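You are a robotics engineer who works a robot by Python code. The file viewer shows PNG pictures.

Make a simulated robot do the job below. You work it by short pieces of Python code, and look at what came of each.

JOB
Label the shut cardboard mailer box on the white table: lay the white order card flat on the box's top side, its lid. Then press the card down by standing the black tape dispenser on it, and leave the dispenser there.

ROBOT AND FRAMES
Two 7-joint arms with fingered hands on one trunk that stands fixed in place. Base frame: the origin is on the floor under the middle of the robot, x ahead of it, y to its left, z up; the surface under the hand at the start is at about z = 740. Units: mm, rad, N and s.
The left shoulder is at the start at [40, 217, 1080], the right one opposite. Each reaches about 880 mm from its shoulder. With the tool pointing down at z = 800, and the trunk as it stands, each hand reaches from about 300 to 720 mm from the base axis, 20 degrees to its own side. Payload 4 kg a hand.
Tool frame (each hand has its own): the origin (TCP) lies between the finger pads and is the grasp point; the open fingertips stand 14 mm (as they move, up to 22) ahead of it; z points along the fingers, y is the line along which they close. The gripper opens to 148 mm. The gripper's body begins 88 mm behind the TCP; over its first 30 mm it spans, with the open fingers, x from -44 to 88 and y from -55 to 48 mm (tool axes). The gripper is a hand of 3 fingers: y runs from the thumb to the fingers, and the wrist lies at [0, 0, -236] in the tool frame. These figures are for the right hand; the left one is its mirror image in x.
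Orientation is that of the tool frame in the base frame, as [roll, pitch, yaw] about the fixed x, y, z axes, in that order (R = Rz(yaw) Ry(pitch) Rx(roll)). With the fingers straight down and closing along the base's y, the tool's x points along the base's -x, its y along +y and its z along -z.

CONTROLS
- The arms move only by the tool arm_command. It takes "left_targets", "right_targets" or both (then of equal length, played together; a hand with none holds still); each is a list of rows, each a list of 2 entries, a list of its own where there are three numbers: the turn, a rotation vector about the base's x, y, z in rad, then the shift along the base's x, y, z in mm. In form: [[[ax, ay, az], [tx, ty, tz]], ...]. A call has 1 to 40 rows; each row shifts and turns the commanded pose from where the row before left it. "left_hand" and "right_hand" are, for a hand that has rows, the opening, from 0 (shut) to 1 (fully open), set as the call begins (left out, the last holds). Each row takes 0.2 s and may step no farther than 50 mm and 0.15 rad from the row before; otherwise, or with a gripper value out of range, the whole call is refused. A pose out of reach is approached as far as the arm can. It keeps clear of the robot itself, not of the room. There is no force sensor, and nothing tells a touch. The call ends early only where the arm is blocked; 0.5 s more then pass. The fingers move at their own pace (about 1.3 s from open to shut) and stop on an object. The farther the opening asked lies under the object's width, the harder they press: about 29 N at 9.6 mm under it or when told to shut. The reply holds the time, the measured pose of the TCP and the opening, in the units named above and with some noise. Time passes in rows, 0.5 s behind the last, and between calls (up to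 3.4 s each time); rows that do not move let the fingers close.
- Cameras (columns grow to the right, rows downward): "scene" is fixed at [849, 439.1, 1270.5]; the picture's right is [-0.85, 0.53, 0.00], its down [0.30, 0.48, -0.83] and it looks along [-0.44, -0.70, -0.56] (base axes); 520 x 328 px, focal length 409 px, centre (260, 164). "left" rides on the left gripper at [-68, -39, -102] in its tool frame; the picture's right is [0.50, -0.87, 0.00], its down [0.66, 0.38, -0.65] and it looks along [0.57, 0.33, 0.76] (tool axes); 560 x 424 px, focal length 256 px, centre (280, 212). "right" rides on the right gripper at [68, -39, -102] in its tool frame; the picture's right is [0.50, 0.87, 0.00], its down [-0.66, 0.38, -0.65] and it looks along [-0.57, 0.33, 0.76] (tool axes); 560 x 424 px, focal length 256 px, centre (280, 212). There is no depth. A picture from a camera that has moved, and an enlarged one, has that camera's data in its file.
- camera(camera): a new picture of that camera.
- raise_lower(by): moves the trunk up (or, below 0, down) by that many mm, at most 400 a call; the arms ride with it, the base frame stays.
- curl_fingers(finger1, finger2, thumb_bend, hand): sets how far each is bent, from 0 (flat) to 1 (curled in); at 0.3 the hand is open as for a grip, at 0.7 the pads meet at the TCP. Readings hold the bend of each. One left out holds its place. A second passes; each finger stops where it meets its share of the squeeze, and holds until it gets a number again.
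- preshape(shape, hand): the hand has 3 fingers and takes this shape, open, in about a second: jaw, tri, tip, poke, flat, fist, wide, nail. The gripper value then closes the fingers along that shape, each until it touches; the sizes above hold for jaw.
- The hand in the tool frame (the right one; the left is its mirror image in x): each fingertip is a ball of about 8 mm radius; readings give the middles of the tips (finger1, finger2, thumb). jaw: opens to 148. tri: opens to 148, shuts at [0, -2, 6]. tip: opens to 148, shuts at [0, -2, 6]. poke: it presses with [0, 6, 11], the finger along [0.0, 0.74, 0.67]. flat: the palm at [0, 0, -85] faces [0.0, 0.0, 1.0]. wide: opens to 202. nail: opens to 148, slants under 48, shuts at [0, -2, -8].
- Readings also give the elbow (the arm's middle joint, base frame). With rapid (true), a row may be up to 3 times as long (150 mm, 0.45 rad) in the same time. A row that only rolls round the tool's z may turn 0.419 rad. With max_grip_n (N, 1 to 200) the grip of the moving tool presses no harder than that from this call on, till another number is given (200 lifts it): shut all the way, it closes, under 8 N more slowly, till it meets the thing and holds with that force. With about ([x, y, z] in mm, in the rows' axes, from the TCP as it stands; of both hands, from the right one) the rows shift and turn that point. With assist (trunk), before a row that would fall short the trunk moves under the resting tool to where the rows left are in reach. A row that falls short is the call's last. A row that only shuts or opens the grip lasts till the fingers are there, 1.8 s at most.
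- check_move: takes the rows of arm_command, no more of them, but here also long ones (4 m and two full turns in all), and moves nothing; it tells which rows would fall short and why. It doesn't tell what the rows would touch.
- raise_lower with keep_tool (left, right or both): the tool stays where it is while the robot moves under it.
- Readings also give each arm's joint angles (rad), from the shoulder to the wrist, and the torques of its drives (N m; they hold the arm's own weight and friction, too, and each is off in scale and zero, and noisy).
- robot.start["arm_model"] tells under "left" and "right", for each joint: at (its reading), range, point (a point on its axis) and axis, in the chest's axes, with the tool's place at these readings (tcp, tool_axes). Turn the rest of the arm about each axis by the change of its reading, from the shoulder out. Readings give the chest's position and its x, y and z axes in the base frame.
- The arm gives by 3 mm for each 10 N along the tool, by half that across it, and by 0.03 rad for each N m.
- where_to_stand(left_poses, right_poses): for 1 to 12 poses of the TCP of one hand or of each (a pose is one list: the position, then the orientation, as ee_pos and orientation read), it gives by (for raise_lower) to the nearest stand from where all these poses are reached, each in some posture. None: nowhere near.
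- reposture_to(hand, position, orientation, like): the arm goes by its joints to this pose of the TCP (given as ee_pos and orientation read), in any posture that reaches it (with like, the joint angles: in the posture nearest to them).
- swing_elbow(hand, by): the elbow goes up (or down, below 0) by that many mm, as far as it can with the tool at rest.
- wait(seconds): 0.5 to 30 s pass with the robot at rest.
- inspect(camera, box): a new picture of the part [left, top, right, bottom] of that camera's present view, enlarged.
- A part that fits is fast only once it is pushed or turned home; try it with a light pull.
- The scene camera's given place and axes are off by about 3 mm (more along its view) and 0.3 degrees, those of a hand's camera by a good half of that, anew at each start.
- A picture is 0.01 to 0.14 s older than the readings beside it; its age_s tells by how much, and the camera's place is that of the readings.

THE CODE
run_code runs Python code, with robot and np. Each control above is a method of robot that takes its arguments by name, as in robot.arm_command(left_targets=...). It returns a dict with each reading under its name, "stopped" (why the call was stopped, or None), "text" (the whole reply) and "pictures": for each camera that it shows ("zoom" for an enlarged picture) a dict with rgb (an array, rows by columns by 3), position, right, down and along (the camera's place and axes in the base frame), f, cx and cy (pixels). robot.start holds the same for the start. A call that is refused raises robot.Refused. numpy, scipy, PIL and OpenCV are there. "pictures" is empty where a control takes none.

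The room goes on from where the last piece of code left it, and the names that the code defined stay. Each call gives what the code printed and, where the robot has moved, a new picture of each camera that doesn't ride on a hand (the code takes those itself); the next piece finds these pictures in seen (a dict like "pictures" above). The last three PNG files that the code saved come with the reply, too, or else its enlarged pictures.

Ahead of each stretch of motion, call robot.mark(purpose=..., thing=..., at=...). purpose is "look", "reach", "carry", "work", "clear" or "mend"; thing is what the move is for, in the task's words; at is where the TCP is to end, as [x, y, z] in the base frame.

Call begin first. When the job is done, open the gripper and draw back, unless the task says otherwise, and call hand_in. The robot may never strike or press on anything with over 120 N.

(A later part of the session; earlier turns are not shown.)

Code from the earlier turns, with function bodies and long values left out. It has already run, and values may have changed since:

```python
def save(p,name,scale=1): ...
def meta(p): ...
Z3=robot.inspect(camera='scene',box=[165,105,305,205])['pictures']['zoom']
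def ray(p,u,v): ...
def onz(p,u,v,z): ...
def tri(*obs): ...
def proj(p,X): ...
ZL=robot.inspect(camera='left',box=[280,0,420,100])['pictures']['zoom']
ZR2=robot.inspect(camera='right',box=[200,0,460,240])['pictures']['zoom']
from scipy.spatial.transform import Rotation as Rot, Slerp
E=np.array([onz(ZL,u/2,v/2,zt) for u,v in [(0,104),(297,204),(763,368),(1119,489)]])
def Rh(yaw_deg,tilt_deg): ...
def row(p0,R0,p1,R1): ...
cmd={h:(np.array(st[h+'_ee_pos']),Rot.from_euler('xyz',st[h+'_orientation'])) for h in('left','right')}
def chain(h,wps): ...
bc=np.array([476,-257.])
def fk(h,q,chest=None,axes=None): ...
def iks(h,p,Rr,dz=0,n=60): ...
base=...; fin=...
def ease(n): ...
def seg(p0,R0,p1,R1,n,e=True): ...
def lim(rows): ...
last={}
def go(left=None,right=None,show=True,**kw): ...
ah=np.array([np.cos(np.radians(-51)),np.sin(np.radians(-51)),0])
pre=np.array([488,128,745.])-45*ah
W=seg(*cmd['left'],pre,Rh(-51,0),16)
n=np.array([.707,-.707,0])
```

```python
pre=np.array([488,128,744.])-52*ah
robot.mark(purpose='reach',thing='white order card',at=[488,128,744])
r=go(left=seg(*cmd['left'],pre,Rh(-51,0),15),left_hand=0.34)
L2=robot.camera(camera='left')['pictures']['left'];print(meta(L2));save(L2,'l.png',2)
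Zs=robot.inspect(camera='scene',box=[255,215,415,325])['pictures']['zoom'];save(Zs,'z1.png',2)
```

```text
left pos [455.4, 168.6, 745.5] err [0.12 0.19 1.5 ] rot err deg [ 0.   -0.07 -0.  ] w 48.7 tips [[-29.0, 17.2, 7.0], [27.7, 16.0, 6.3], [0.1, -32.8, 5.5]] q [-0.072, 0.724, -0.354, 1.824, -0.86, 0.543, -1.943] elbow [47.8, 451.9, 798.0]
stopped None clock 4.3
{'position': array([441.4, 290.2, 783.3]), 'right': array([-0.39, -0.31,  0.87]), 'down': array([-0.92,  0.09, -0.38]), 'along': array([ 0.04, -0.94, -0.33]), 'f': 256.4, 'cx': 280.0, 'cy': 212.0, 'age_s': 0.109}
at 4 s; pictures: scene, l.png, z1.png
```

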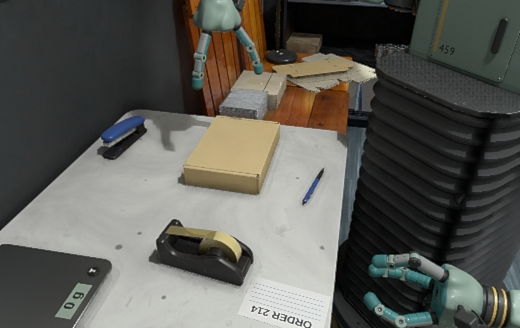

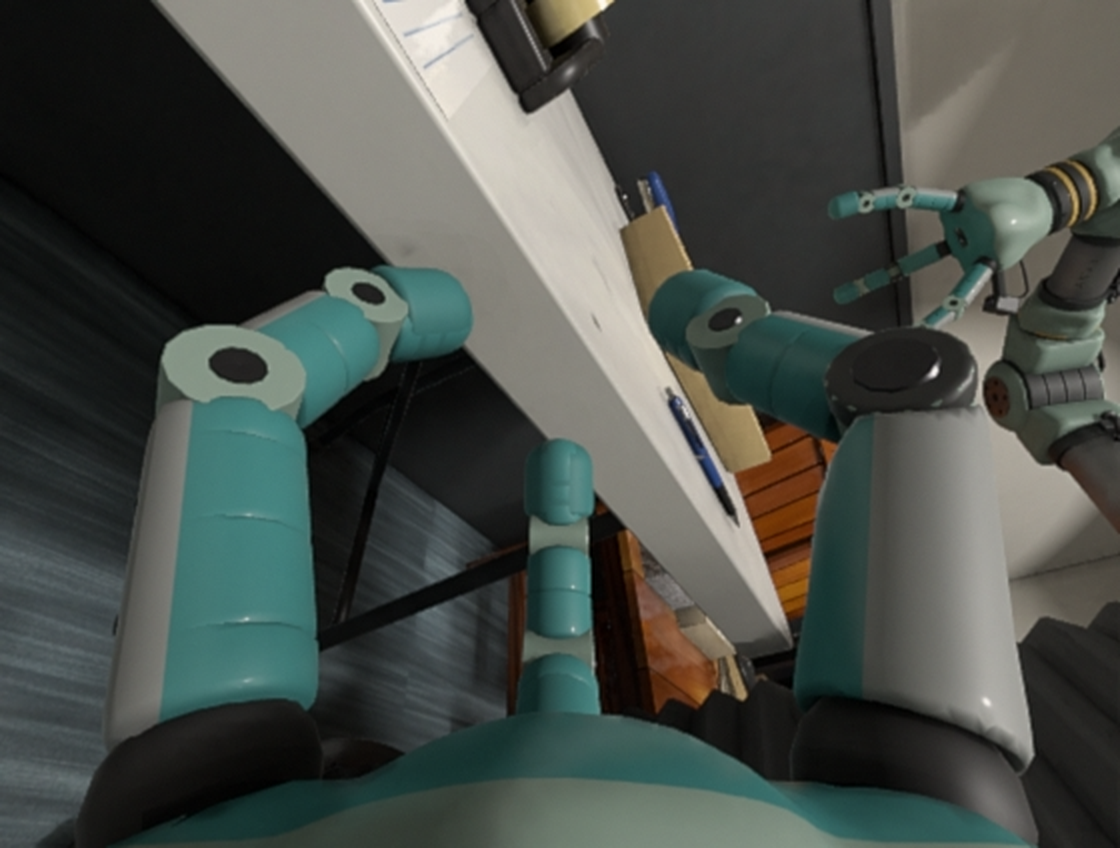

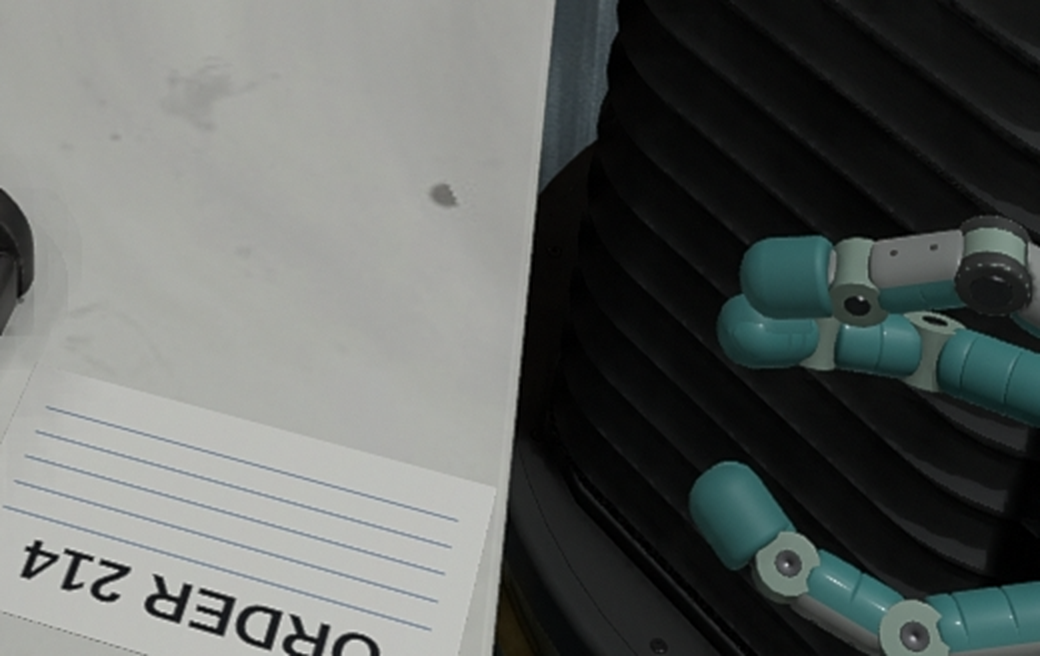

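```python
S2=robot.camera(camera='scene')['pictures']['scene']
Z4=robot.inspect(camera='scene',box=[230,258,345,328])['pictures']['zoom'];save(Z4,'z1.png',2);print(meta(Z4),Z4['rgb'].shape)
ZL2=robot.inspect(camera='left',box=[160,0,320,120])['pictures']['zoom'];save(ZL2,'z2.png',2);print(meta(ZL2))
R2=robot.camera(camera='right')['pictures']['right'];save(R2,'r.png',2)
print(last['text'])
```

```text
{'position': array([ 849. ,  439.1, 1270.5]), 'right': array([-0.85,  0.53,  0.  ]), 'down': array([ 0.3 ,  0.48, -0.83]), 'along': array([-0.44, -0.7 , -0.56]), 'f': 1850.6, 'cx': 135.7, 'cy': -413.6, 'age_s': 0.117} (328, 520, 3)
{'position': array([441.4, 290.2, 783.3]), 'right': array([-0.39, -0.31,  0.87]), 'down': array([-0.92,  0.09, -0.38]), 'along': array([ 0.04, -0.94, -0.33]), 'f': 897.5, 'cx': 420.0, 'cy': 742.0, 'age_s': 0.109}
clock: 4.3
left_ee_pos: [455.4, 168.6, 745.5]
left_orientation: [-1.57, 0.001, -2.461]
left_grip_width: 48.7
left_shape: jaw
left_bend: [0.56, 0.57, 0.57]
left_fingertips: [[-29.0, 17.2, 7.0], [27.7, 16.0, 6.3], [0.1, -32.8, 5.5]]
left_joint angles: [-0.072, 0.724, -0.354, 1.824, -0.86, 0.543, -1.943]
left_joint torques: [5.13, 9.15, 3.51, 5.92, 0.18, 0.19, 0.04]
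left_elbow: [47.8, 451.9, 798.0]
right_ee_pos: [475.3, -318.1, 938.3]
right_orientation: [3.14, -0.001, -3.141]
right_grip_width: 148.0
right_shape: jaw
right_bend: [0.3, 0.3, 0.3]
right_fingertips: [[71.4, 40.7, 6.1], [-71.1, 41.5, 6.3], [-0.6, -81.8, 6.0]]
right_joint angles: [1.677, 0.965, -1.407, 1.791, 2.498, -2.258, 0.086]
right_joint torques: [11.94, -0.34, 5.65, -0.46, -0.09, -0.01, 0.12]
right_elbow: [273.2, -500.4, 1109.0]
left joints allow a turn about the tool's z of: [1.222, -6.283]
trunk travel left (down, up): [-250.0, 256.0]
chest position: [3.9, -0.4, 1078.7]
chest axes: [[1.0, 0.0, -0.0033], [0.0, 1.0, 0.0002], [0.0033, -0.0002, 1.0]]
at 4 s; pictures: z1.png, z2.png, r.png
```

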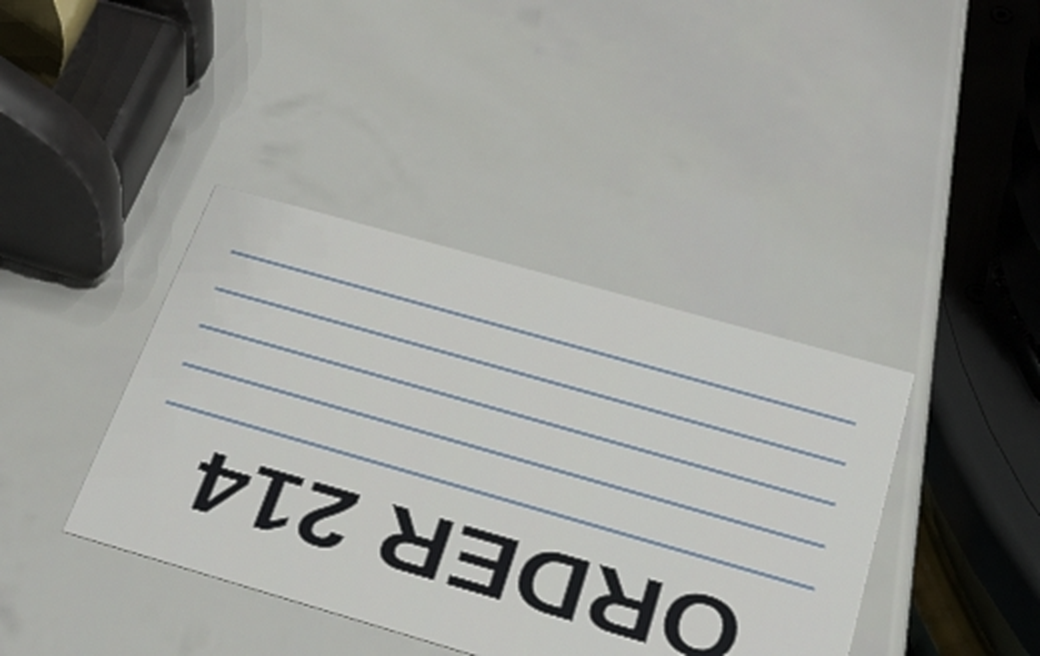

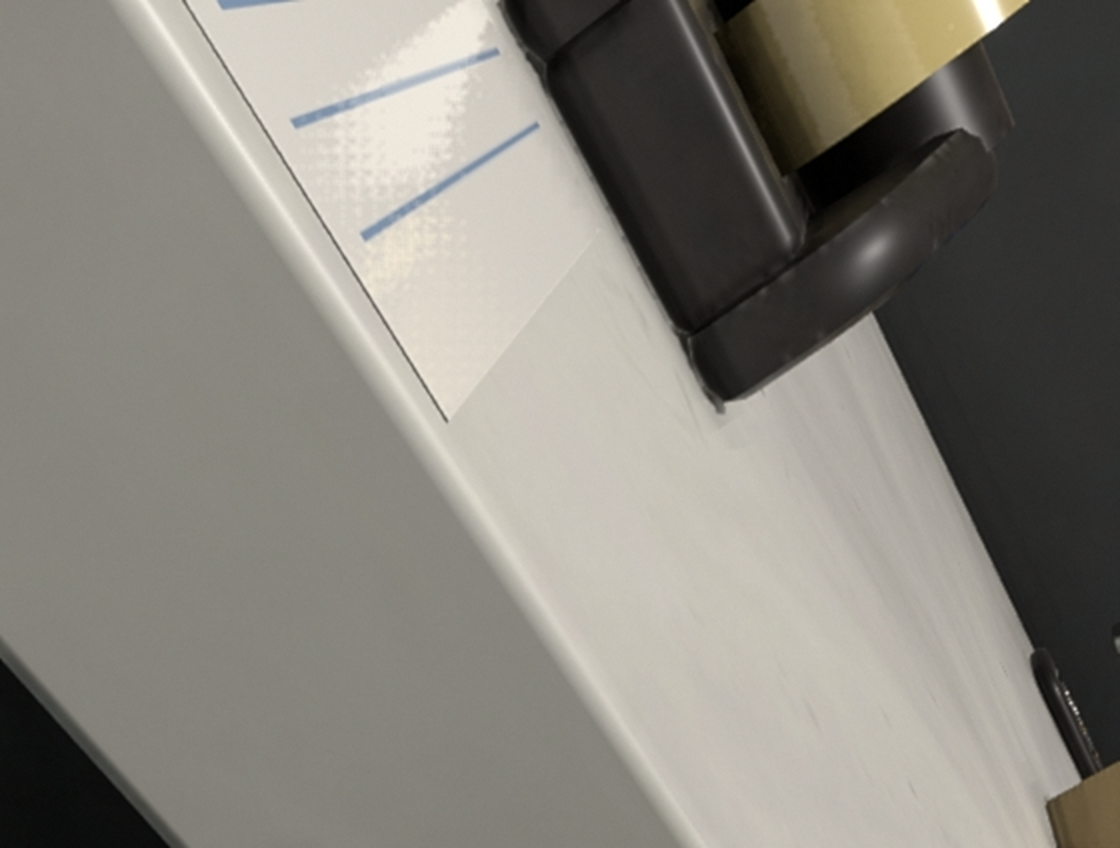

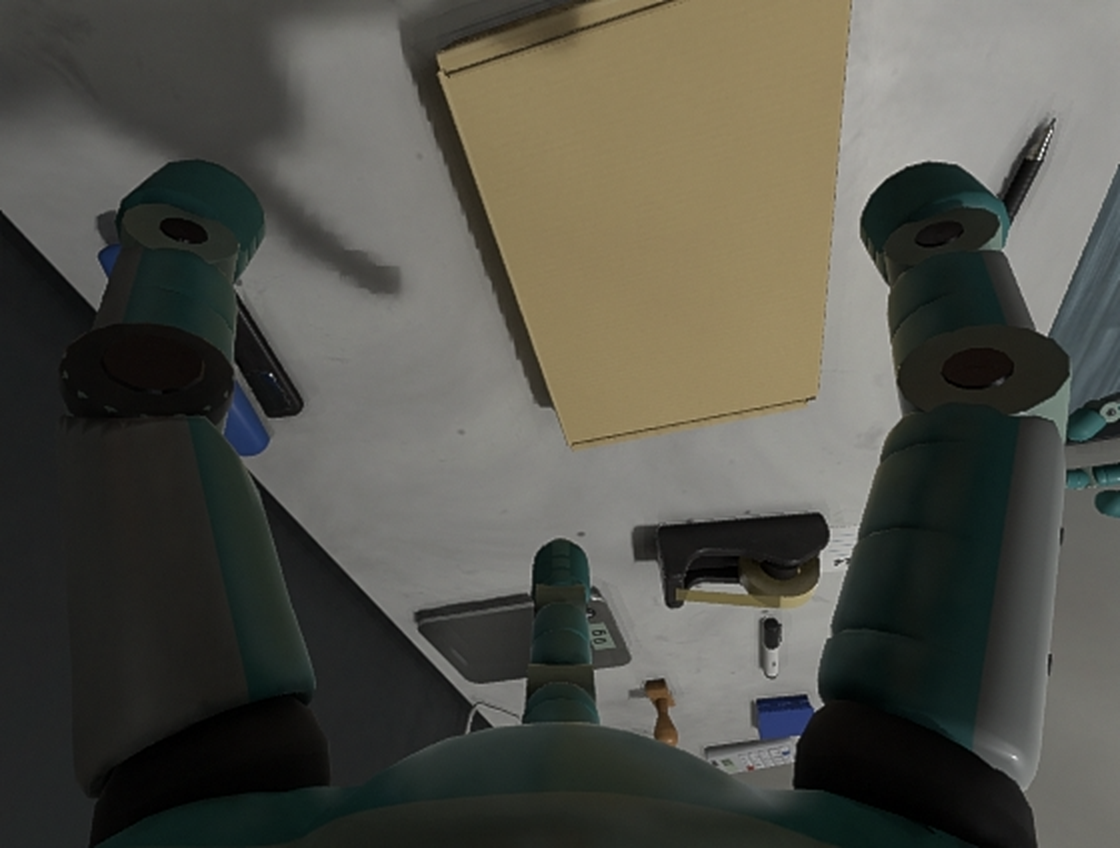

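```python
print('corner',tri((Z4,913/2,373/2),(ZL2,448/2,420/2)))
print('line ends',tri((Z4,856/2,423/2),(ZL2,363/2,237/2)),tri((Z4,846/2,464/2),(ZL2,292/2,124/2)),tri((Z4,231/2,251/2),(ZL2,538/2,125/2)),tri((Z4,215/2,288/2),(ZL2,499/2,51/2)))
print('spot',tri((Zs,443/2,195/2),(L2,597/2,320/2)),tri((ZL,885/2,170/2),(L2,597/2,320/2)))
zt=745
C2=np.array([onz(Z4,u/2,v/2,zt) for u,v in [(913,373),(216,184),(64,531)]]);print(C2)
print(np.degrees(np.arctan2(*(C2[1]-C2[0])[1::-1])),np.linalg.norm(C2[1]-C2[0]),np.linalg.norm(C2[1]-C2[2]))
print('edge scene',[onz(Z4,u/2,v/2,zt-2) for u,v in [(968,5),(933,380),(907,650)]])
# table edge top & bottom from left cam onto plane
def onplane(p,u,v,nn,c):
    o,d=ray(p,u,v);return o+d*(c-o@nn)/(d@nn)
nE=np.array([.7045,-.7097,0]);print(E@nE)
for uv in [(118,0),(435,465),(680,845),(0,640),(185,845)]: print(onplane(ZL2,uv[0]/2,uv[1]/2,nE,268.5))
print('box near bottom',tri((Z3,336,295),(L2,621/2,232/2)),tri((Z3,339,235),(L2,664/2,206/2)),tri((ZR2,838/2,703/2),(L2,664/2,206/2)))
```

```text
corner (array([538.8 , 151.62, 741.78]), [2.1, 2.1])
line ends (array([553.65, 154.49, 742.03]), [2.0, 2.0]) (array([560.18, 159.91, 741.95]), [2.0, 2.0]) (array([624.43,  67.33, 742.06]), [2.1, 2.1]) (array([631.01,  72.76, 742.19]), [2.0, 2.0])
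spot (array([484.89,  62.83, 741.99]), [2.3, 2.3]) (array([485.78,  66.05, 741.  ]), [0.2, 0.2])
[[538.83 151.47 745.  ]
 [618.42  53.05 745.  ]
 [677.21 101.48 745.  ]]
-51.04092436393611 126.57872840097522 76.1705636422614
edge scene [array([473.57,  90.82, 743.  ]), array([535.69, 153.32, 743.  ]), array([573.29, 190.97, 743.  ])]
[268.52 268.78 268.39 268.58]
[560.7  178.26 738.18]
[536.44 154.18 738.37]
[509.78 127.72 737.44]
[542.28 159.98 697.74]
[526.85 144.66 697.84]
box near bottom (array([543.88, -70.68, 771.39]), [22.8, 22.8]) (array([543.14, -74.14, 806.97]), [27.5, 27.5]) (array([536.93, -78.62, 770.17]), [31.2, 31.2])
at 4 s; pictures: none, as the robot has not moved
```

```python
print('A from left cam',onz(ZL2,448/2,420/2,742),[onz(ZL,u/2,v/2,740)@nE for u,v in [(0,104),(297,204),(763,368),(1119,489)]])
M=np.array([569.7,178.2,0]);up=np.array([0,0,1.])
P0=M+41*ah;P1=P0-38*ah
Rd=Rh(-45,45);th=np.array([0,-62,6.])
def tcp_for(pt,Q,loc): return np.array(pt,float)-Q.apply(loc)
T0=tcp_for(P0+up*760,Rd,th);T1=tcp_for(P0+up*748,Rd,th);T2=tcp_for(P1+up*748,Rd,th)
W=seg(*cmd['left'],T0,Rd,8)
print(lim(chain('left',W)))
for p,Q in W:
    pts=p+Q.apply([[-54,31,6],[54,31,6],[0,-62,6]])
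    print(p,(pts@nE-268.4).round(),pts[:,2].round())
G=M-38*ah+ah*9+up*739
a=np.array([.707,-.707]);p=bc-a*52
rest=[(T1,Rd),(T2,Rd),(T2+up*10,Rd),(G,Rh(-51,0)),(G+up*30,Rh(-51,0)),([510,60,820],Rh(-51,0)),([470,-90,850],Rh(-46,0)),([*p,850],Rh(-45,8)),([*p,825],Rh(-45,16)),([*(p-a*60),835],Rh(-45,16))]
print(robot.check_move(left_targets=chain('left',W+rest))['text'])
```

```text
A from left cam [536.38 157.72 742.  ] [np.float64(268.25384476476324), np.float64(268.5201155705579), np.float64(268.12271796804566), np.float64(268.3231108088291)]
(np.float64(0.12220145055588477), np.float64(16.89054893437188))
[464.2  169.41 742.02] [-53. -63. -52.] [711. 711. 803.]
[476.85 170.83 739.21] [-48. -57. -38.] [707. 708. 799.]
[492.   172.53 735.84] [-43. -50. -22.] [704. 705. 794.]
[508.39 174.37 732.2 ] [-38. -43.  -5.] [701. 702. 787.]
[524.78 176.21 728.56] [-32. -36.  12.] [698. 699. 780.]
[539.92 177.91 725.2 ] [-27. -29.  27.] [696. 697. 772.]
[552.58 179.34 722.38] [-22. -23.  39.] [695. 695. 765.]
[561.5  180.34 720.4 ] [-19. -18.  47.] [694. 694. 760.]
every row is in reach
left fingertips at the last pose, as now bent (base frame): [[417.0, -157.0, 818.0], [377.0, -198.0, 819.0], [407.0, -188.0, 866.0]]
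at 4 s; pictures: scene
```

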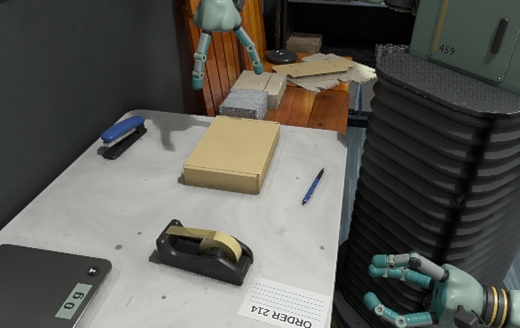

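```python
robot.mark(purpose='mend',thing='white order card',at=[float(x) for x in T1])
r=go(left=seg(*cmd['left'],T0-up*2,Rd,8),left_hand=0.73)
print(r['left_joint torques'])
L3=robot.camera(camera='left')['pictures']['left'];save(L3,'l.png',2)
Zs=robot.inspect(camera='scene',box=[230,215,410,328])['pictures']['zoom'];save(Zs,'z1.png',2)
def tipsw(r,h): return np.array(r[h+'_ee_pos'])+Rot.from_euler('xyz',r[h+'_orientation']).apply(r[h+'_fingertips'])
print(tipsw(r,'left'))
```

```text
left pos [560.1, 179.1, 720.6] err [-1.4  -1.24  2.2 ] rot err deg [-0.25 -0.09  0.24] w 104.8 tips [[-52.8, 31.2, 6.2], [52.9, 31.3, 6.5], [0.1, -62.0, 6.1]] q [1.677, 0.757, -2.44, 1.808, -0.023, -0.237, -1.356] elbow [320.2, 454.9, 1086.4]
stopped None clock 6.8
[15.83, -0.7, 4.49, 0.63, -0.2, -0.19, 0.03]
[[584.77 228.92 693.97]
 [510.44 153.77 693.9 ]
 [594.16 145.3  760.33]]
at 7 s; pictures: scene, l.png, z1.png
```

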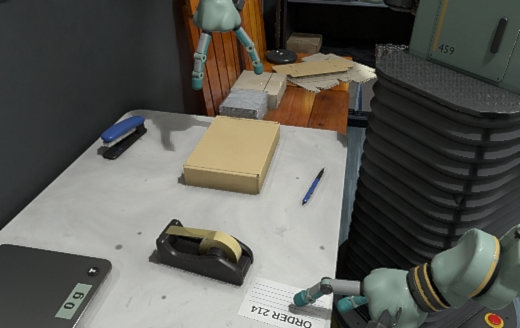

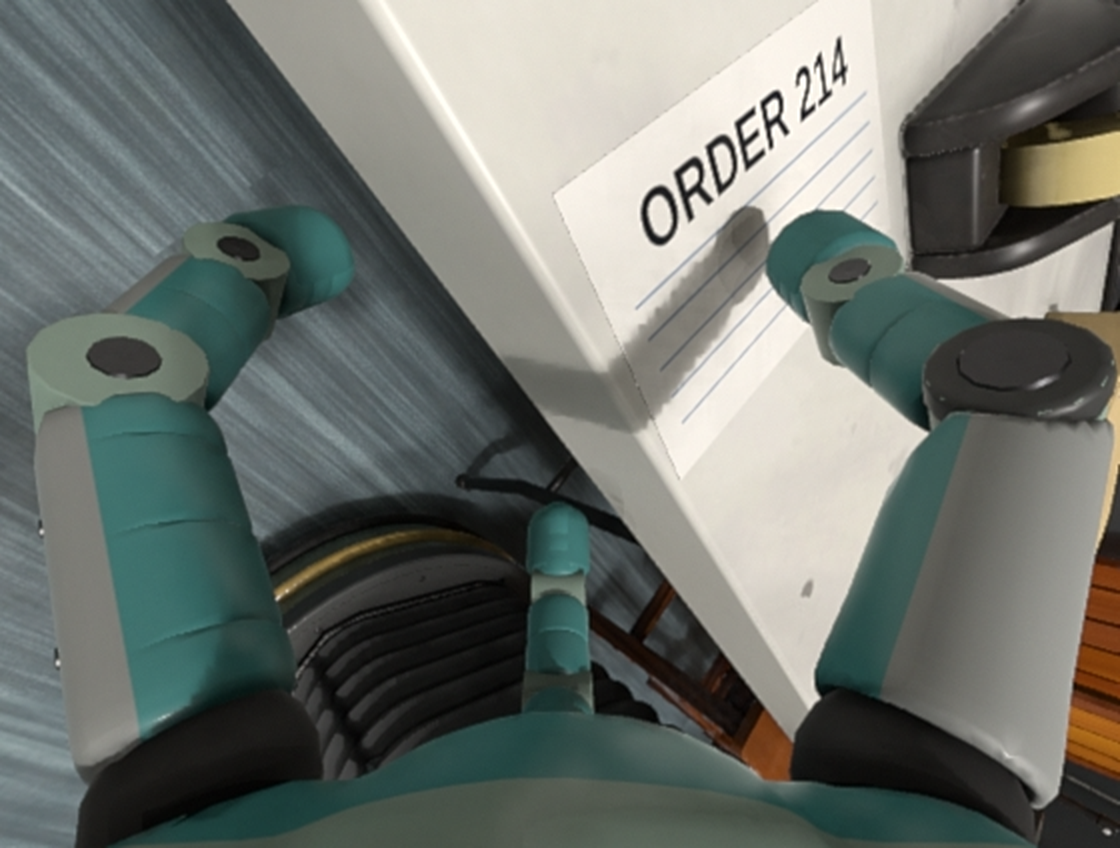

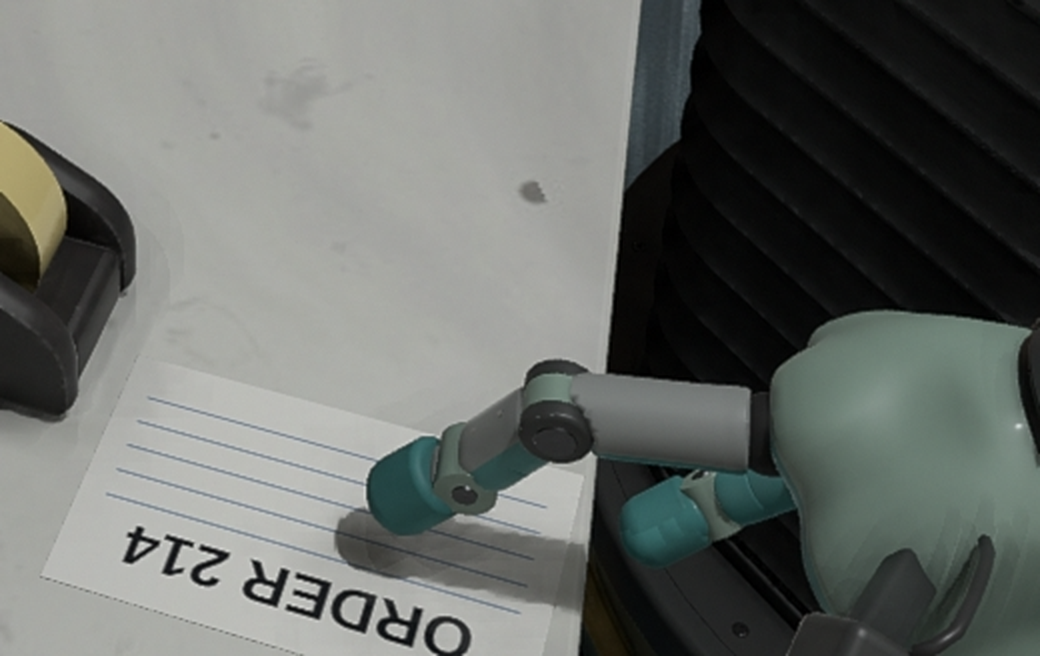

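```python
print('card now',onz(L3,552/2,194/2,741),onz(L3,680/2,479/2,741),tri((L3,680/2,479/2),(ZL2,448/2,420/2)))
p0=cmd['left'][0]
r=go(left=[(p0-up*8,Rd),(p0-up*12,Rd),(p0-up*14,Rd)])
print(r['left_joint torques'],tipsw(r,'left'),r['left_bend'])
L4=robot.camera(camera='left')['pictures']['left'];save(L4,'l.png',2)
```

```text
card now [598.5  202.52 741.  ] [539.98 155.48 741.  ] (array([539.4 , 153.96, 740.39]), [0.5, 0.5])
left pos [559.7, 179.6, 705.4] err [-1.8  -0.74  1.  ] rot err deg [-0.33 -0.17  0.24] w 104.9 tips [[-52.8, 31.2, 6.2], [52.9, 31.3, 6.5], [0.1, -62.8, 6.5]] q [1.628, 0.759, -2.41, 1.785, -0.045, -0.239, -1.358] elbow [319.9, 452.4, 1076.4]
stopped None clock 7.7
[14.22, 0.4, 4.53, 0.74, -0.31, -0.09, -0.05] [[584.41 229.39 678.74]
 [510.08 154.23 678.67]
 [594.31 145.26 745.51]] [0.41, 0.41, 0.42]
at 8 s; pictures: scene, l.png
```

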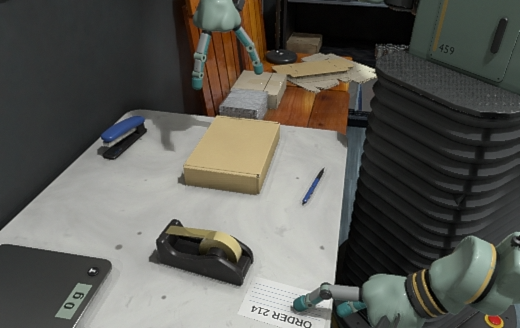

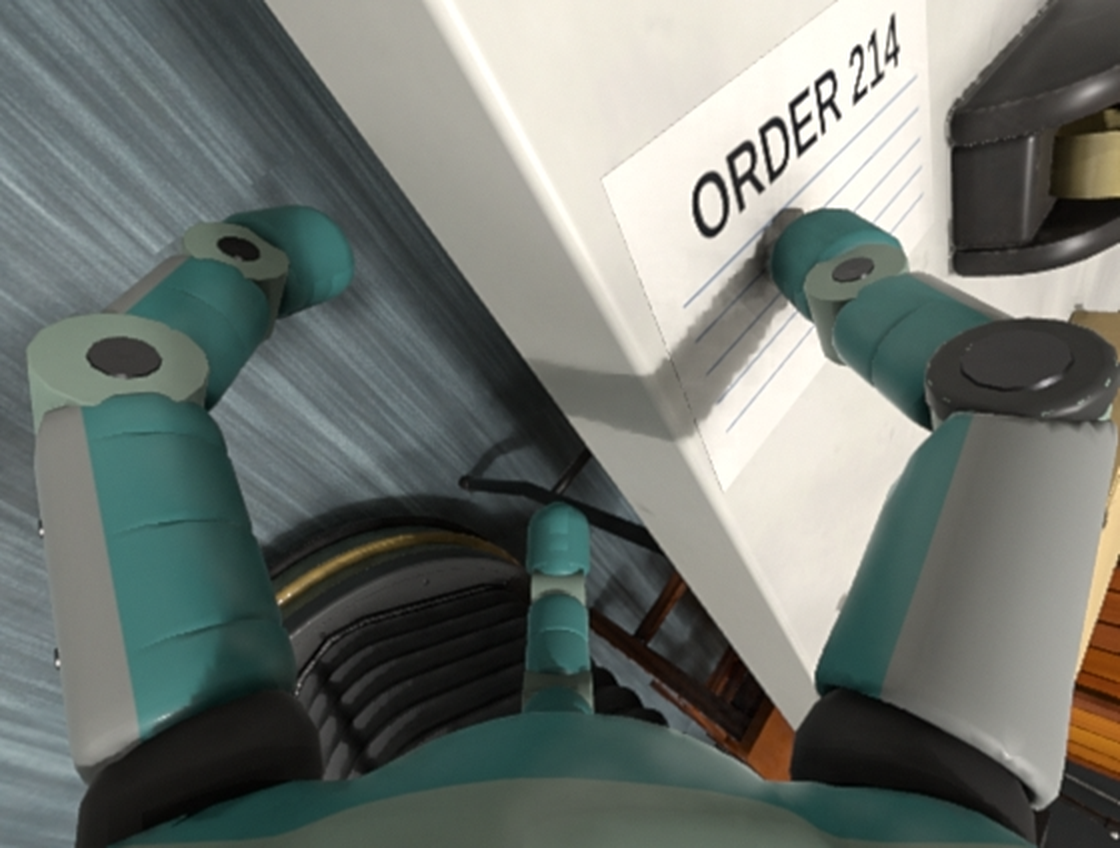

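```python
p0=cmd['left'][0]-up*1.0
robot.mark(purpose='mend',thing='white order card',at=[float(x) for x in p0-38*ah])
r=go(left=seg(p0,Rd,p0-38*ah,Rd,6))
print(r['left_joint torques'],tipsw(r,'left'),r['left_bend'])
L5=robot.camera(camera='left')['pictures']['left'];save(L5,'l.png',2)
Zs=robot.inspect(camera='scene',box=[230,215,410,328])['pictures']['zoom'];save(Zs,'z1.png',2)
```

```text
left pos [538.1, 209.0, 705.7] err [ 0.51 -0.87  2.3 ] rot err deg [-0.25 -0.25  0.24] w 107.4 tips [[-52.8, 31.2, 6.2], [52.9, 31.3, 6.5], [0.1, -62.8, 6.5]] q [1.637, 0.859, -2.428, 1.843, -0.094, -0.225, -1.389] elbow [296.3, 480.1, 1075.2]
stopped None clock 9.3
[12.56, 0.67, 2.7, 1.27, -0.16, 0.12, -0.04] [[562.84 258.82 679.15]
 [488.52 183.67 678.86]
 [572.65 174.6  745.81]] [0.41, 0.41, 0.41]
at 9 s; pictures: scene, l.png, z1.png
```

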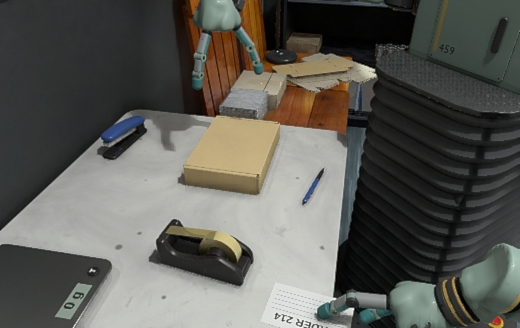

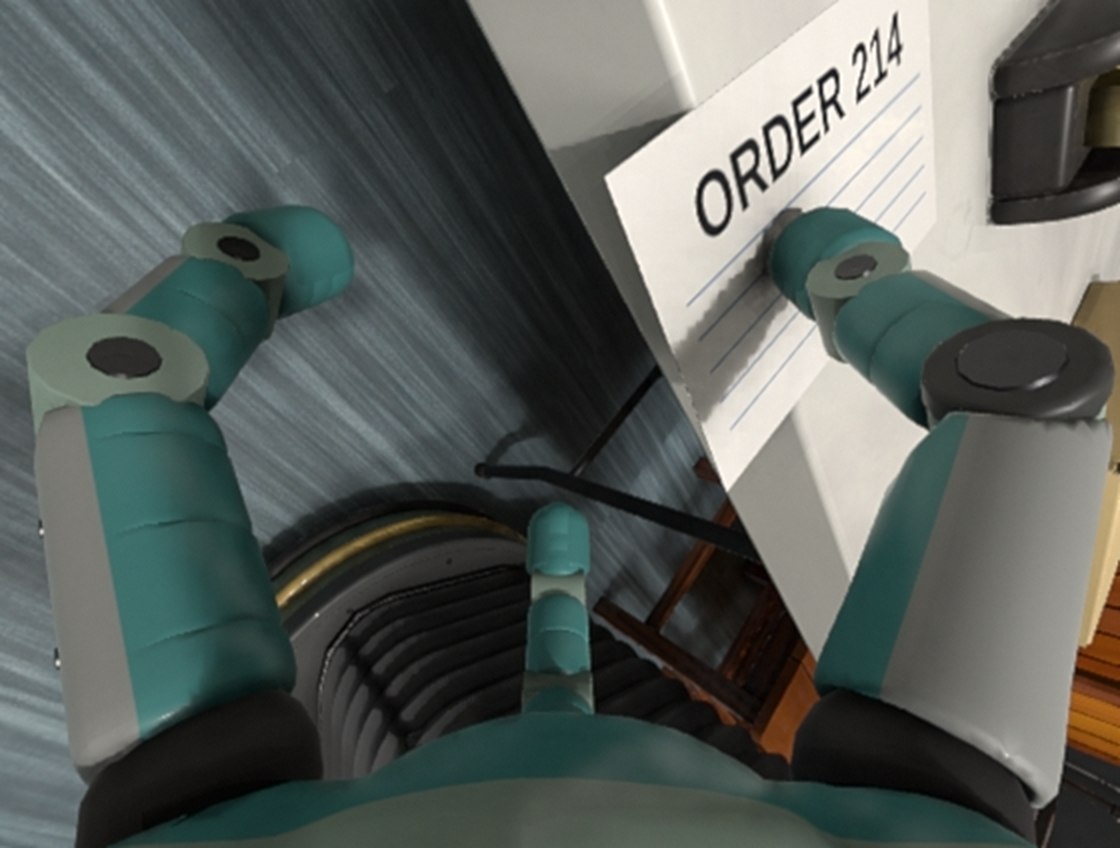

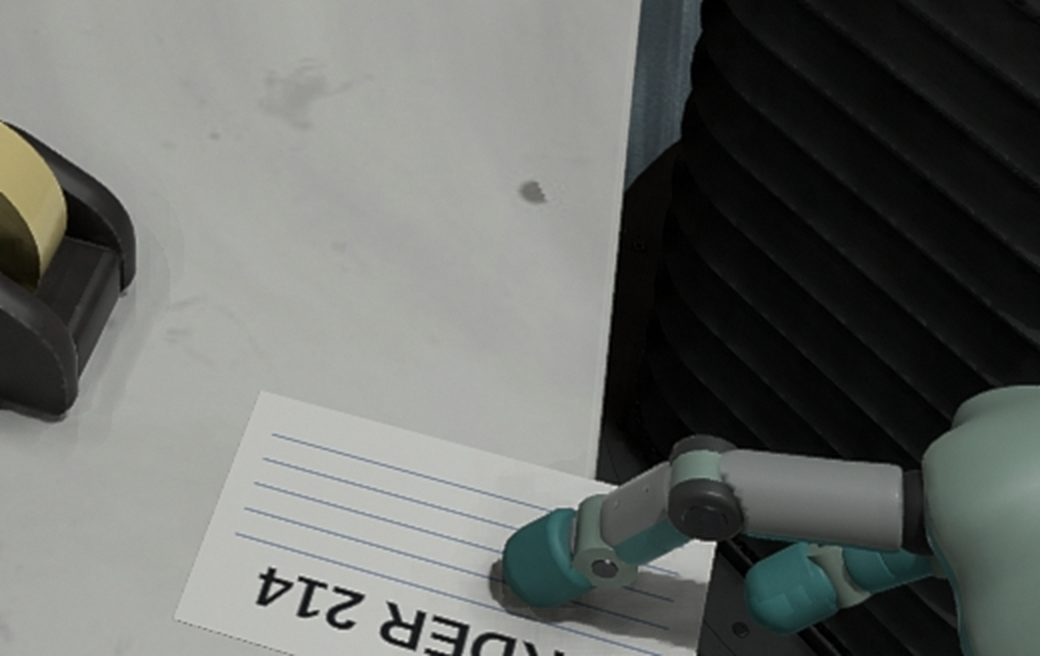

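```python
A5,D5=onz(L5,726/2,490/2,740.5),onz(L5,605/2,177/2,740.5);M5=(A5+D5)/2
print(A5,D5,np.linalg.norm(A5-D5),'overhang',268.4-A5@nE,268.4-D5@nE,'axis',np.degrees(np.arctan2(*(D5-A5)[1::-1]))-90)
B5,Cc5=onz(Zs,262/2,391/2,745),onz(Zs,174/2,620/2,745);print(B5,Cc5,np.degrees(np.arctan2(*(Cc5-B5)[1::-1]))-90)
G=M5+ah*8;G[2]=737
Rg=Rh(-51,0)
p0=cmd['left'][0]
tip0=p0+Rd.apply(th)
Rm=Rh(-47,28)
Wa=[(p0+up*6,Rd)]+seg(p0+up*6,Rd,tcp_for(tip0+up*28-ah*9,Rm,th),Rm,3,e=False)
Wb=seg(*Wa[-1],G,Rg,5)
for i,(p,Q) in enumerate(Wa+Wb):
  for rr in ((62,) if i<4 else (62,31)):
    pts=p+Q.apply([[-.866*rr,rr/2,6],[.866*rr,rr/2,6],[0,-rr,6]])
    print(i,rr,p,(pts@nE-268.4).round(),pts[:,2].round())
print(lim(chain('left',Wa+Wb)))
a=np.array([.707,-.707]);p=bc-a*52
rest=[(G+up*30,Rh(-51,0)),([510,60,820],Rh(-51,0)),([470,-90,850],Rh(-46,0)),([*p,850],Rh(-45,8)),([*p,825],Rh(-45,16)),([*(p-a*60),835],Rh(-45,16))]
print(robot.check_move(left_targets=chain('left',Wa+Wb+rest))['text'])
```

```text
[516.74 184.53 740.5 ] [575.39 231.58 740.5 ] 75.1893106440857 overhang 35.31536823257068 27.388458235361867 axis -51.262404397481575
[595.98  82.35 745.  ] [655.07 130.49 745.  ] -50.82743205474348
0 62 [537.59 209.87 709.4 ] [-56. -56.   9.] [683. 683. 749.]
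1 62 [539.21 209.25 712.63] [-52. -52.   7.] [685. 685. 757.]
2 62 [540.84 208.64 715.85] [-47. -49.   4.] [687. 687. 764.]
3 62 [542.46 208.03 719.07] [-41. -45.   1.] [689. 689. 771.]
4 62 [543.77 207.08 721.8 ] [-37. -42.  -2.] [691. 691. 776.]
4 31 [543.77 207.08 721.8 ] [-32. -34. -14.] [705. 705. 748.]
5 62 [545.71 205.7  725.81] [-30. -37.  -6.] [694. 695. 783.]
5 31 [545.71 205.7  725.81] [-27. -30. -15.] [709. 709. 754.]
6 62 [547.85 204.16 730.26] [-23. -31. -10.] [698. 699. 790.]
6 31 [547.85 204.16 730.26] [-22. -26. -16.] [714. 714. 760.]
7 62 [549.79 202.78 734.28] [-16. -26. -14.] [703. 703. 796.]
7 31 [549.79 202.78 734.28] [-18. -23. -17.] [718. 718. 765.]
8 62 [551.1  201.84 737.  ] [-12. -23. -17.] [706. 706. 799.]
8 31 [551.1  201.84 737.  ] [-15. -20. -17.] [722. 722. 768.]
(np.float64(0.12240164085122252), np.float64(6.0))
every row is in reach
left fingertips at the last pose, as now bent (base frame): [[431.0, -138.0, 804.0], [356.0, -213.0, 804.0], [412.0, -193.0, 895.0]]
at 9 s; pictures: scene
```

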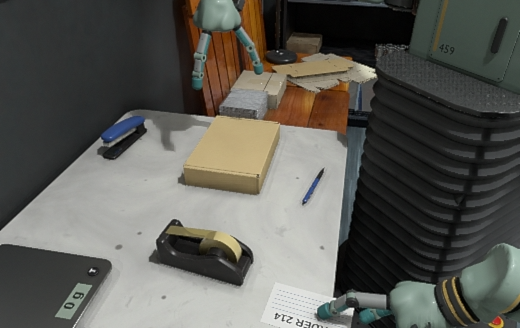

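```python
Rm=Rh(-48.5,20)
mid=G-ah*5;mid[2]=731
Wa=[(p0+up*8,Rd)]+seg(p0+up*8,Rd,mid,Rm,4,e=False)
Wb=seg(mid,Rm,G,Rg,4)
print(lim(chain('left',Wa+Wb)))
robot.mark(purpose='reach',thing='white order card',at=[float(x) for x in G])
r=go(left=Wa)
r=go(left=Wb,left_hand=0.32)
print(tipsw(r,'left'))
L6=robot.camera(camera='left')['pictures']['left'];save(L6,'l.png',2)
Zs=robot.inspect(camera='scene',box=[230,215,410,328])['pictures']['zoom'];save(Zs,'z1.png',2)
```

```text
(np.float64(0.11013005247029772), np.float64(8.0))
left pos [546.0, 206.7, 731.9] err [-1.95  0.98  0.9 ] rot err deg [ 0.07  0.37 -0.04] w 106.3 tips [[-52.8, 31.2, 6.2], [52.9, 31.3, 6.5], [0.4, -62.1, 5.5]] q [0.696, 1.033, -1.229, 1.714, -0.55, 0.164, -1.653] elbow [182.5, 517.1, 924.9]
stopped None clock 11.1
left pos [550.6, 203.8, 738.5] err [-0.5   1.96  1.5 ] rot err deg [-0.1   0.14  0.28] w 50.0 tips [[-25.6, 14.6, 4.2], [26.0, 13.7, 5.2], [-0.2, -32.8, 5.5]] q [0.295, 0.775, -0.639, 1.464, -0.522, 0.656, -2.201] elbow [143.9, 458.8, 828.3]
stopped None clock 12.5
[[573.04 216.73 723.82]
 [533.73 183.29 724.88]
 [554.32 199.73 771.3 ]]
at 13 s; pictures: scene, l.png, z1.png
```

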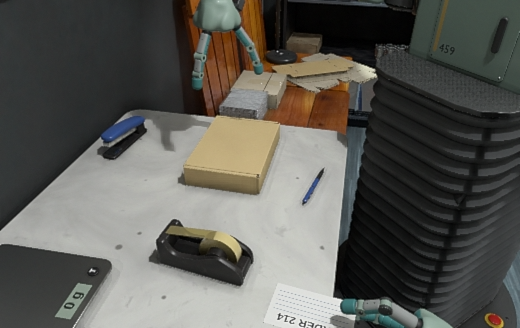

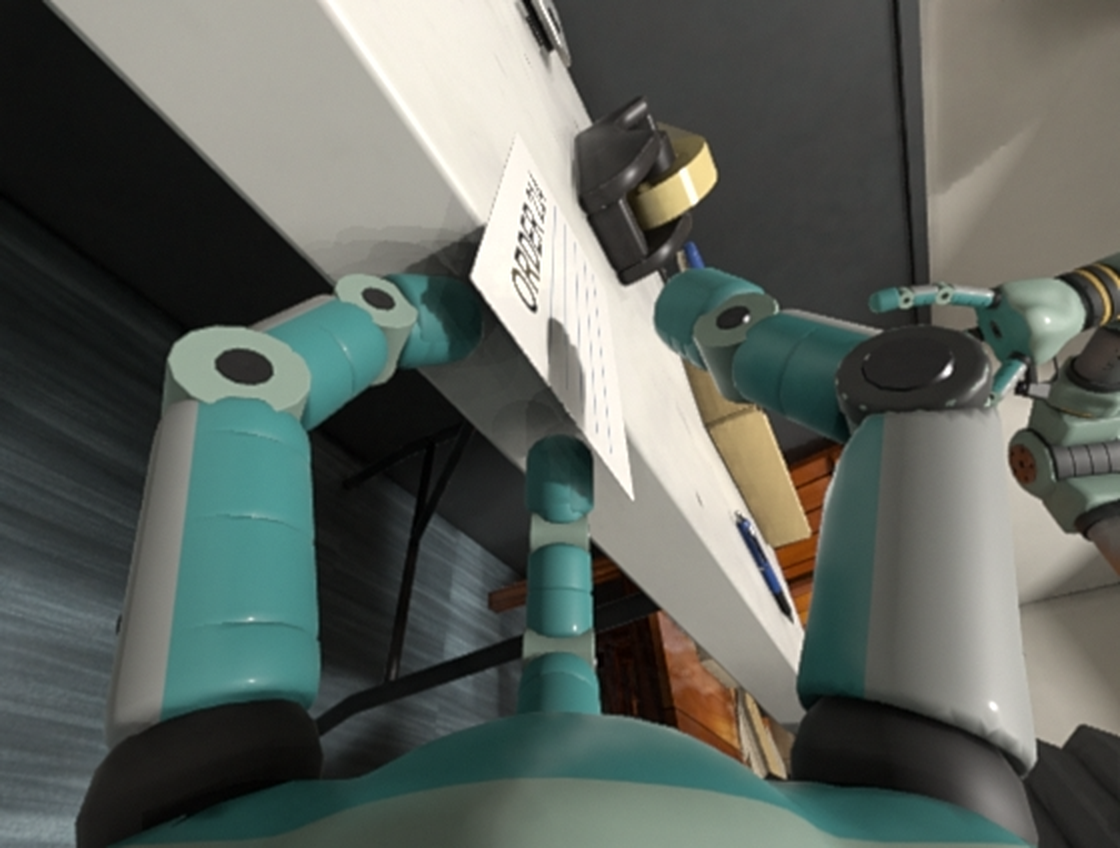

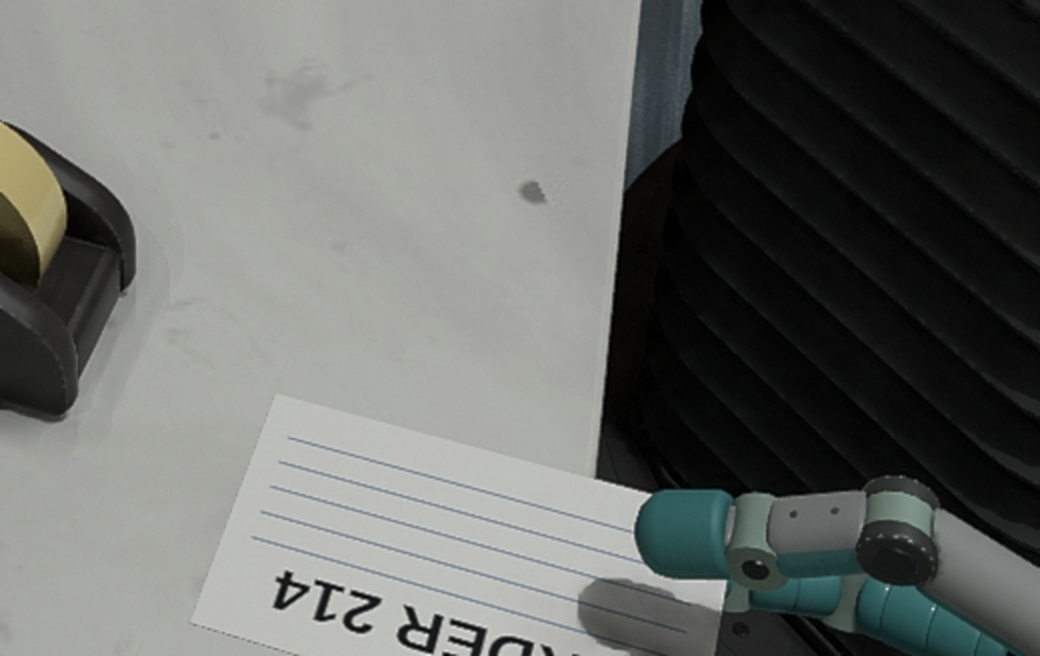

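```python
print(onz(Zs,275/2,394/2,745),onz(Zs,191/2,622/2,745))
for z in (739,740,741): print(z,onz(L6,633/2,500/2,z),onz(L6,470/2,275/2,z),onz(L6,517/2,135/2,z))
r=go(left=[cmd['left']],left_hand=0,max_grip_n=12)
print(r['left_bend'],tipsw(r,'left'))
L7=robot.camera(camera='left')['pictures']['left'];save(L7,'l.png',2)
Zs=robot.inspect(camera='scene',box=[230,215,410,328])['pictures']['zoom'];save(Zs,'z1.png',2)
```

```text
[593.51  85.13 745.  ] [651.74 133.25 745.  ]
739 [515.04 178.14 739.  ] [577.27 228.2  739.  ] [660.37 123.91 739.  ]
740 [515.62 181.89 740.  ] [576.26 230.67 740.  ] [657.23 129.05 740.  ]
741 [516.2  185.65 741.  ] [575.24 233.14 741.  ] [654.08 134.2  741.  ]
left pos [550.7, 204.3, 738.1] err [-0.4   2.46  1.1 ] rot err deg [-0.1   0.14  0.28] w 1.6 tips [[-5.1, 1.8, 6.0], [6.2, 3.5, 5.2], [-0.4, -9.2, 4.9]] q [0.295, 0.775, -0.639, 1.463, -0.522, 0.658, -2.201] elbow [143.9, 458.8, 828.3]
stopped None clock 14.7
[0.71, 0.71, 0.68] [[558.44 202.88 736.28]
 [549.18 196.34 734.62]
 [554.13 200.78 747.3 ]]
at 15 s; pictures: scene, l.png, z1.png
```

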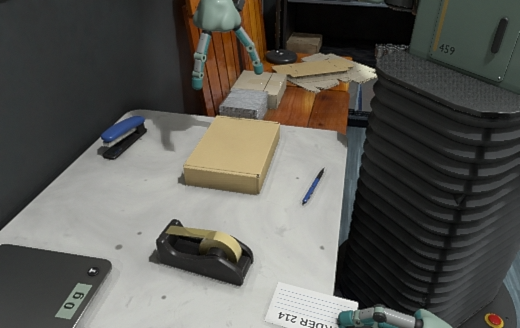

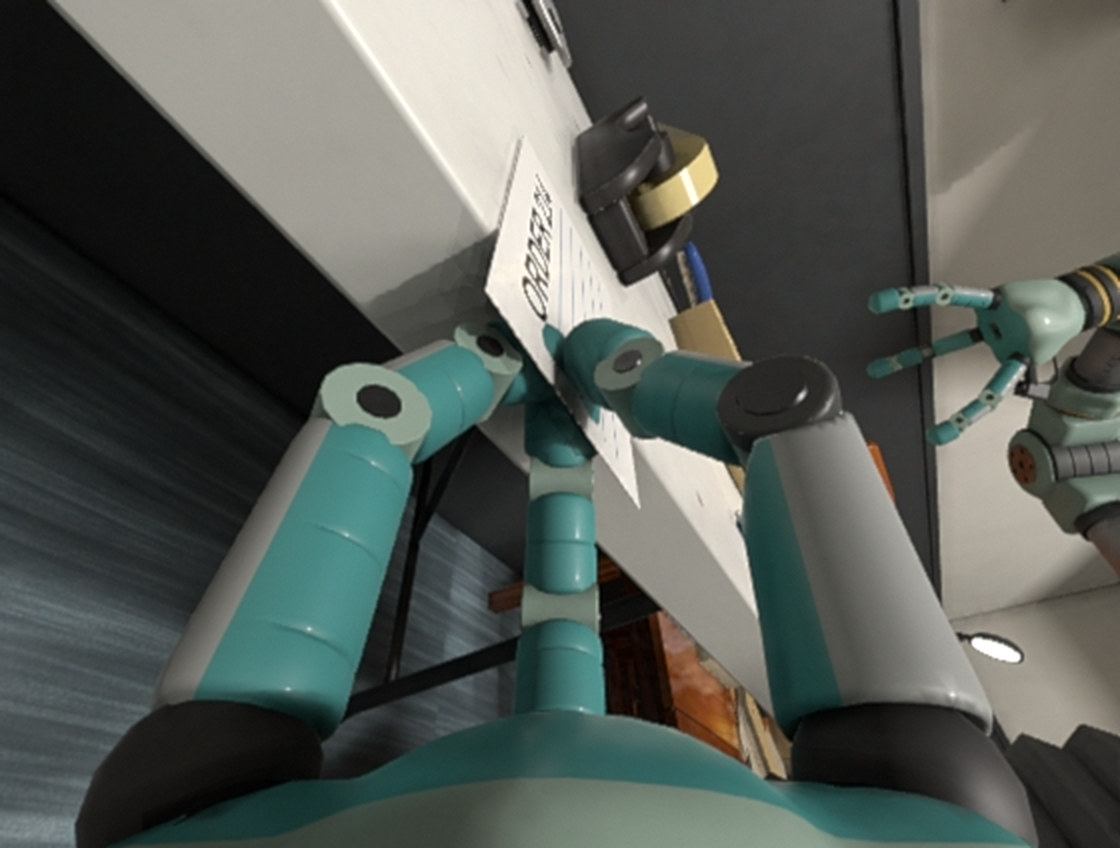

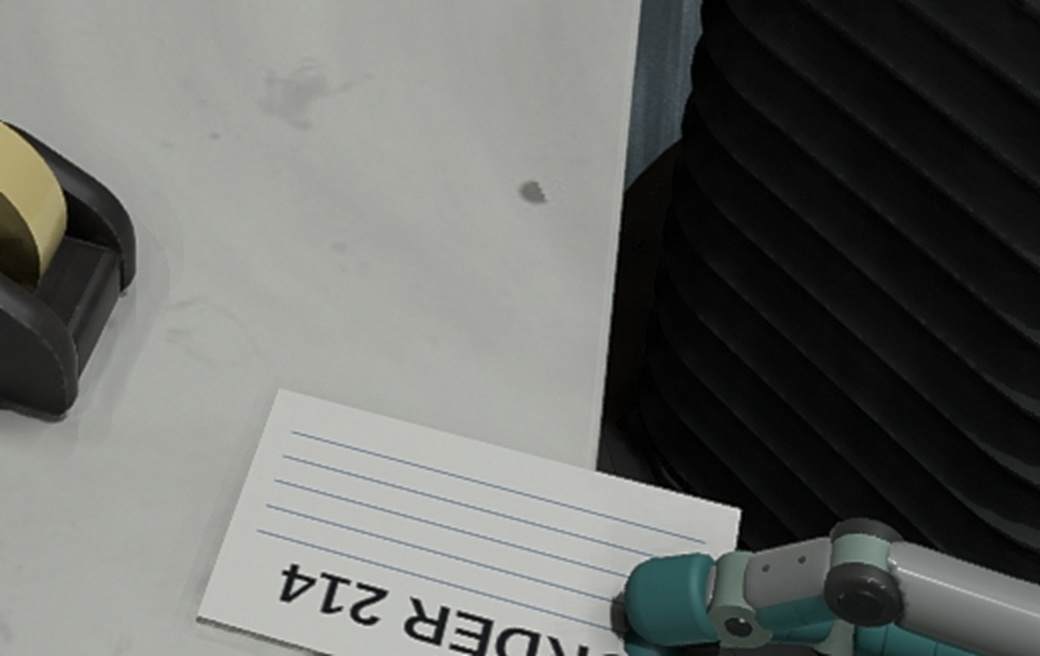

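```python
Rl=Rot.from_euler('xyz',r['left_orientation']);pl=np.array(r['left_ee_pos'])
off=np.array([1.3,2.7,-4.5])
def shifted(p,o=off): q=dict(p);q['position']=np.array(p['position'])+o;return q
cA=tri((shifted(Zs),741/2,508/2),(L7,640/2,507/2));cC=tri((shifted(Zs),197/2,616/2),(L7,522/2,137/2))
print(cA,cC,Rl.inv().apply(cA[0]-pl),Rl.inv().apply(cC[0]-pl))
from scipy.interpolate import PchipInterpolator
from scipy.spatial.transform import RotationSpline
def path(h,wps,n,ts=None):
    P=np.array([cmd[h][0]]+[np.array(w[0],float) for w in wps]);Q=Rot.concatenate([cmd[h][1]]+[w[1] for w in wps])
    if ts is None:
        d=[max(np.linalg.norm(P[i+1]-P[i])/50,(Q[i+1]*Q[i].inv()).magnitude()/.15)+.3 for i in range(len(P)-1)]
        ts=np.r_[0,np.cumsum(d)]/sum(d)
    f=PchipInterpolator(ts,P);g=Slerp(ts,Q)
    return [(f(s),g(min(s,ts[-1]))) for s in ease(n)]
ab=np.array([.703,-.711,0])
BC=np.array([476.5+1.3,-257.5+2.7,789])
Rp=Rh(-45.3,15)
Hov=BC-ab*52+up*42
WL=path('left',[(G+up*40,Rg),([535,150,835],Rh(-51,0)),([500,0,858],Rh(-49,0)),([462,-140,852],Rh(-46,4)),(Hov,Rp)],18)
Rr0=cmd['right'][1]
pin=BC+ab*50
WR=[cmd['right']]*8+seg(*cmd['right'],pin+up*85,Rr0,10)
print(lim(chain('left',WL)),np.array([w[0] for w in WL]))
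WL2=[(Hov-up*16,Rp),(Hov-up*16,Rp),(Hov-up*16-ab*60,Rp)];WR2=[(pin+up*85,Rr0),(pin+up*16,Rr0),(pin+up*16,Rr0)]
print(robot.check_move(left_targets=chain('left',WL+WL2),right_targets=chain('right',WR+WR2))['text'])
```

```text
(array([513.15, 185.12, 741.72]), [0.6, 0.6]) (array([651.46, 136.29, 742.24]), [0.0, 0.0]) [41.23 -3.5  -8.93] [-34.92  -4.26 116.43]
(np.float64(0.0571626763556993), np.float64(39.076424178977824)) [[ 551.1   201.84  751.14]
 [ 551.1   201.84  768.12]
 [ 550.41  199.75  787.32]
 [ 545.52  184.65  810.15]
 [ 537.94  160.16  830.13]
 [ 530.87  134.3   839.98]
 [ 523.36  102.48  847.52]
 [ 515.26   66.03  853.44]
 [ 506.74   28.07  857.09]
 [ 497.95   -8.09  857.98]
 [ 488.7   -43.09  857.37]
 [ 479.36  -77.06  856.07]
 [ 470.49 -108.96  854.27]
 [ 462.57 -137.88  852.17]
 [ 455.74 -163.35  848.38]
 [ 449.88 -185.3   842.42]
 [ 445.03 -203.53  836.23]
 [ 441.24 -217.83  831.  ]]
every row is in reach
left fingertips at the last pose, as now bent (base frame): [[405.0, -175.0, 812.0], [397.0, -182.0, 812.0], [403.0, -180.0, 823.0]]
right fingertips at the last pose, as now bent (base frame): [[441.0, -249.0, 800.0], [583.0, -249.0, 800.0], [513.0, -372.0, 800.0]]
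at 15 s; pictures: scene
```

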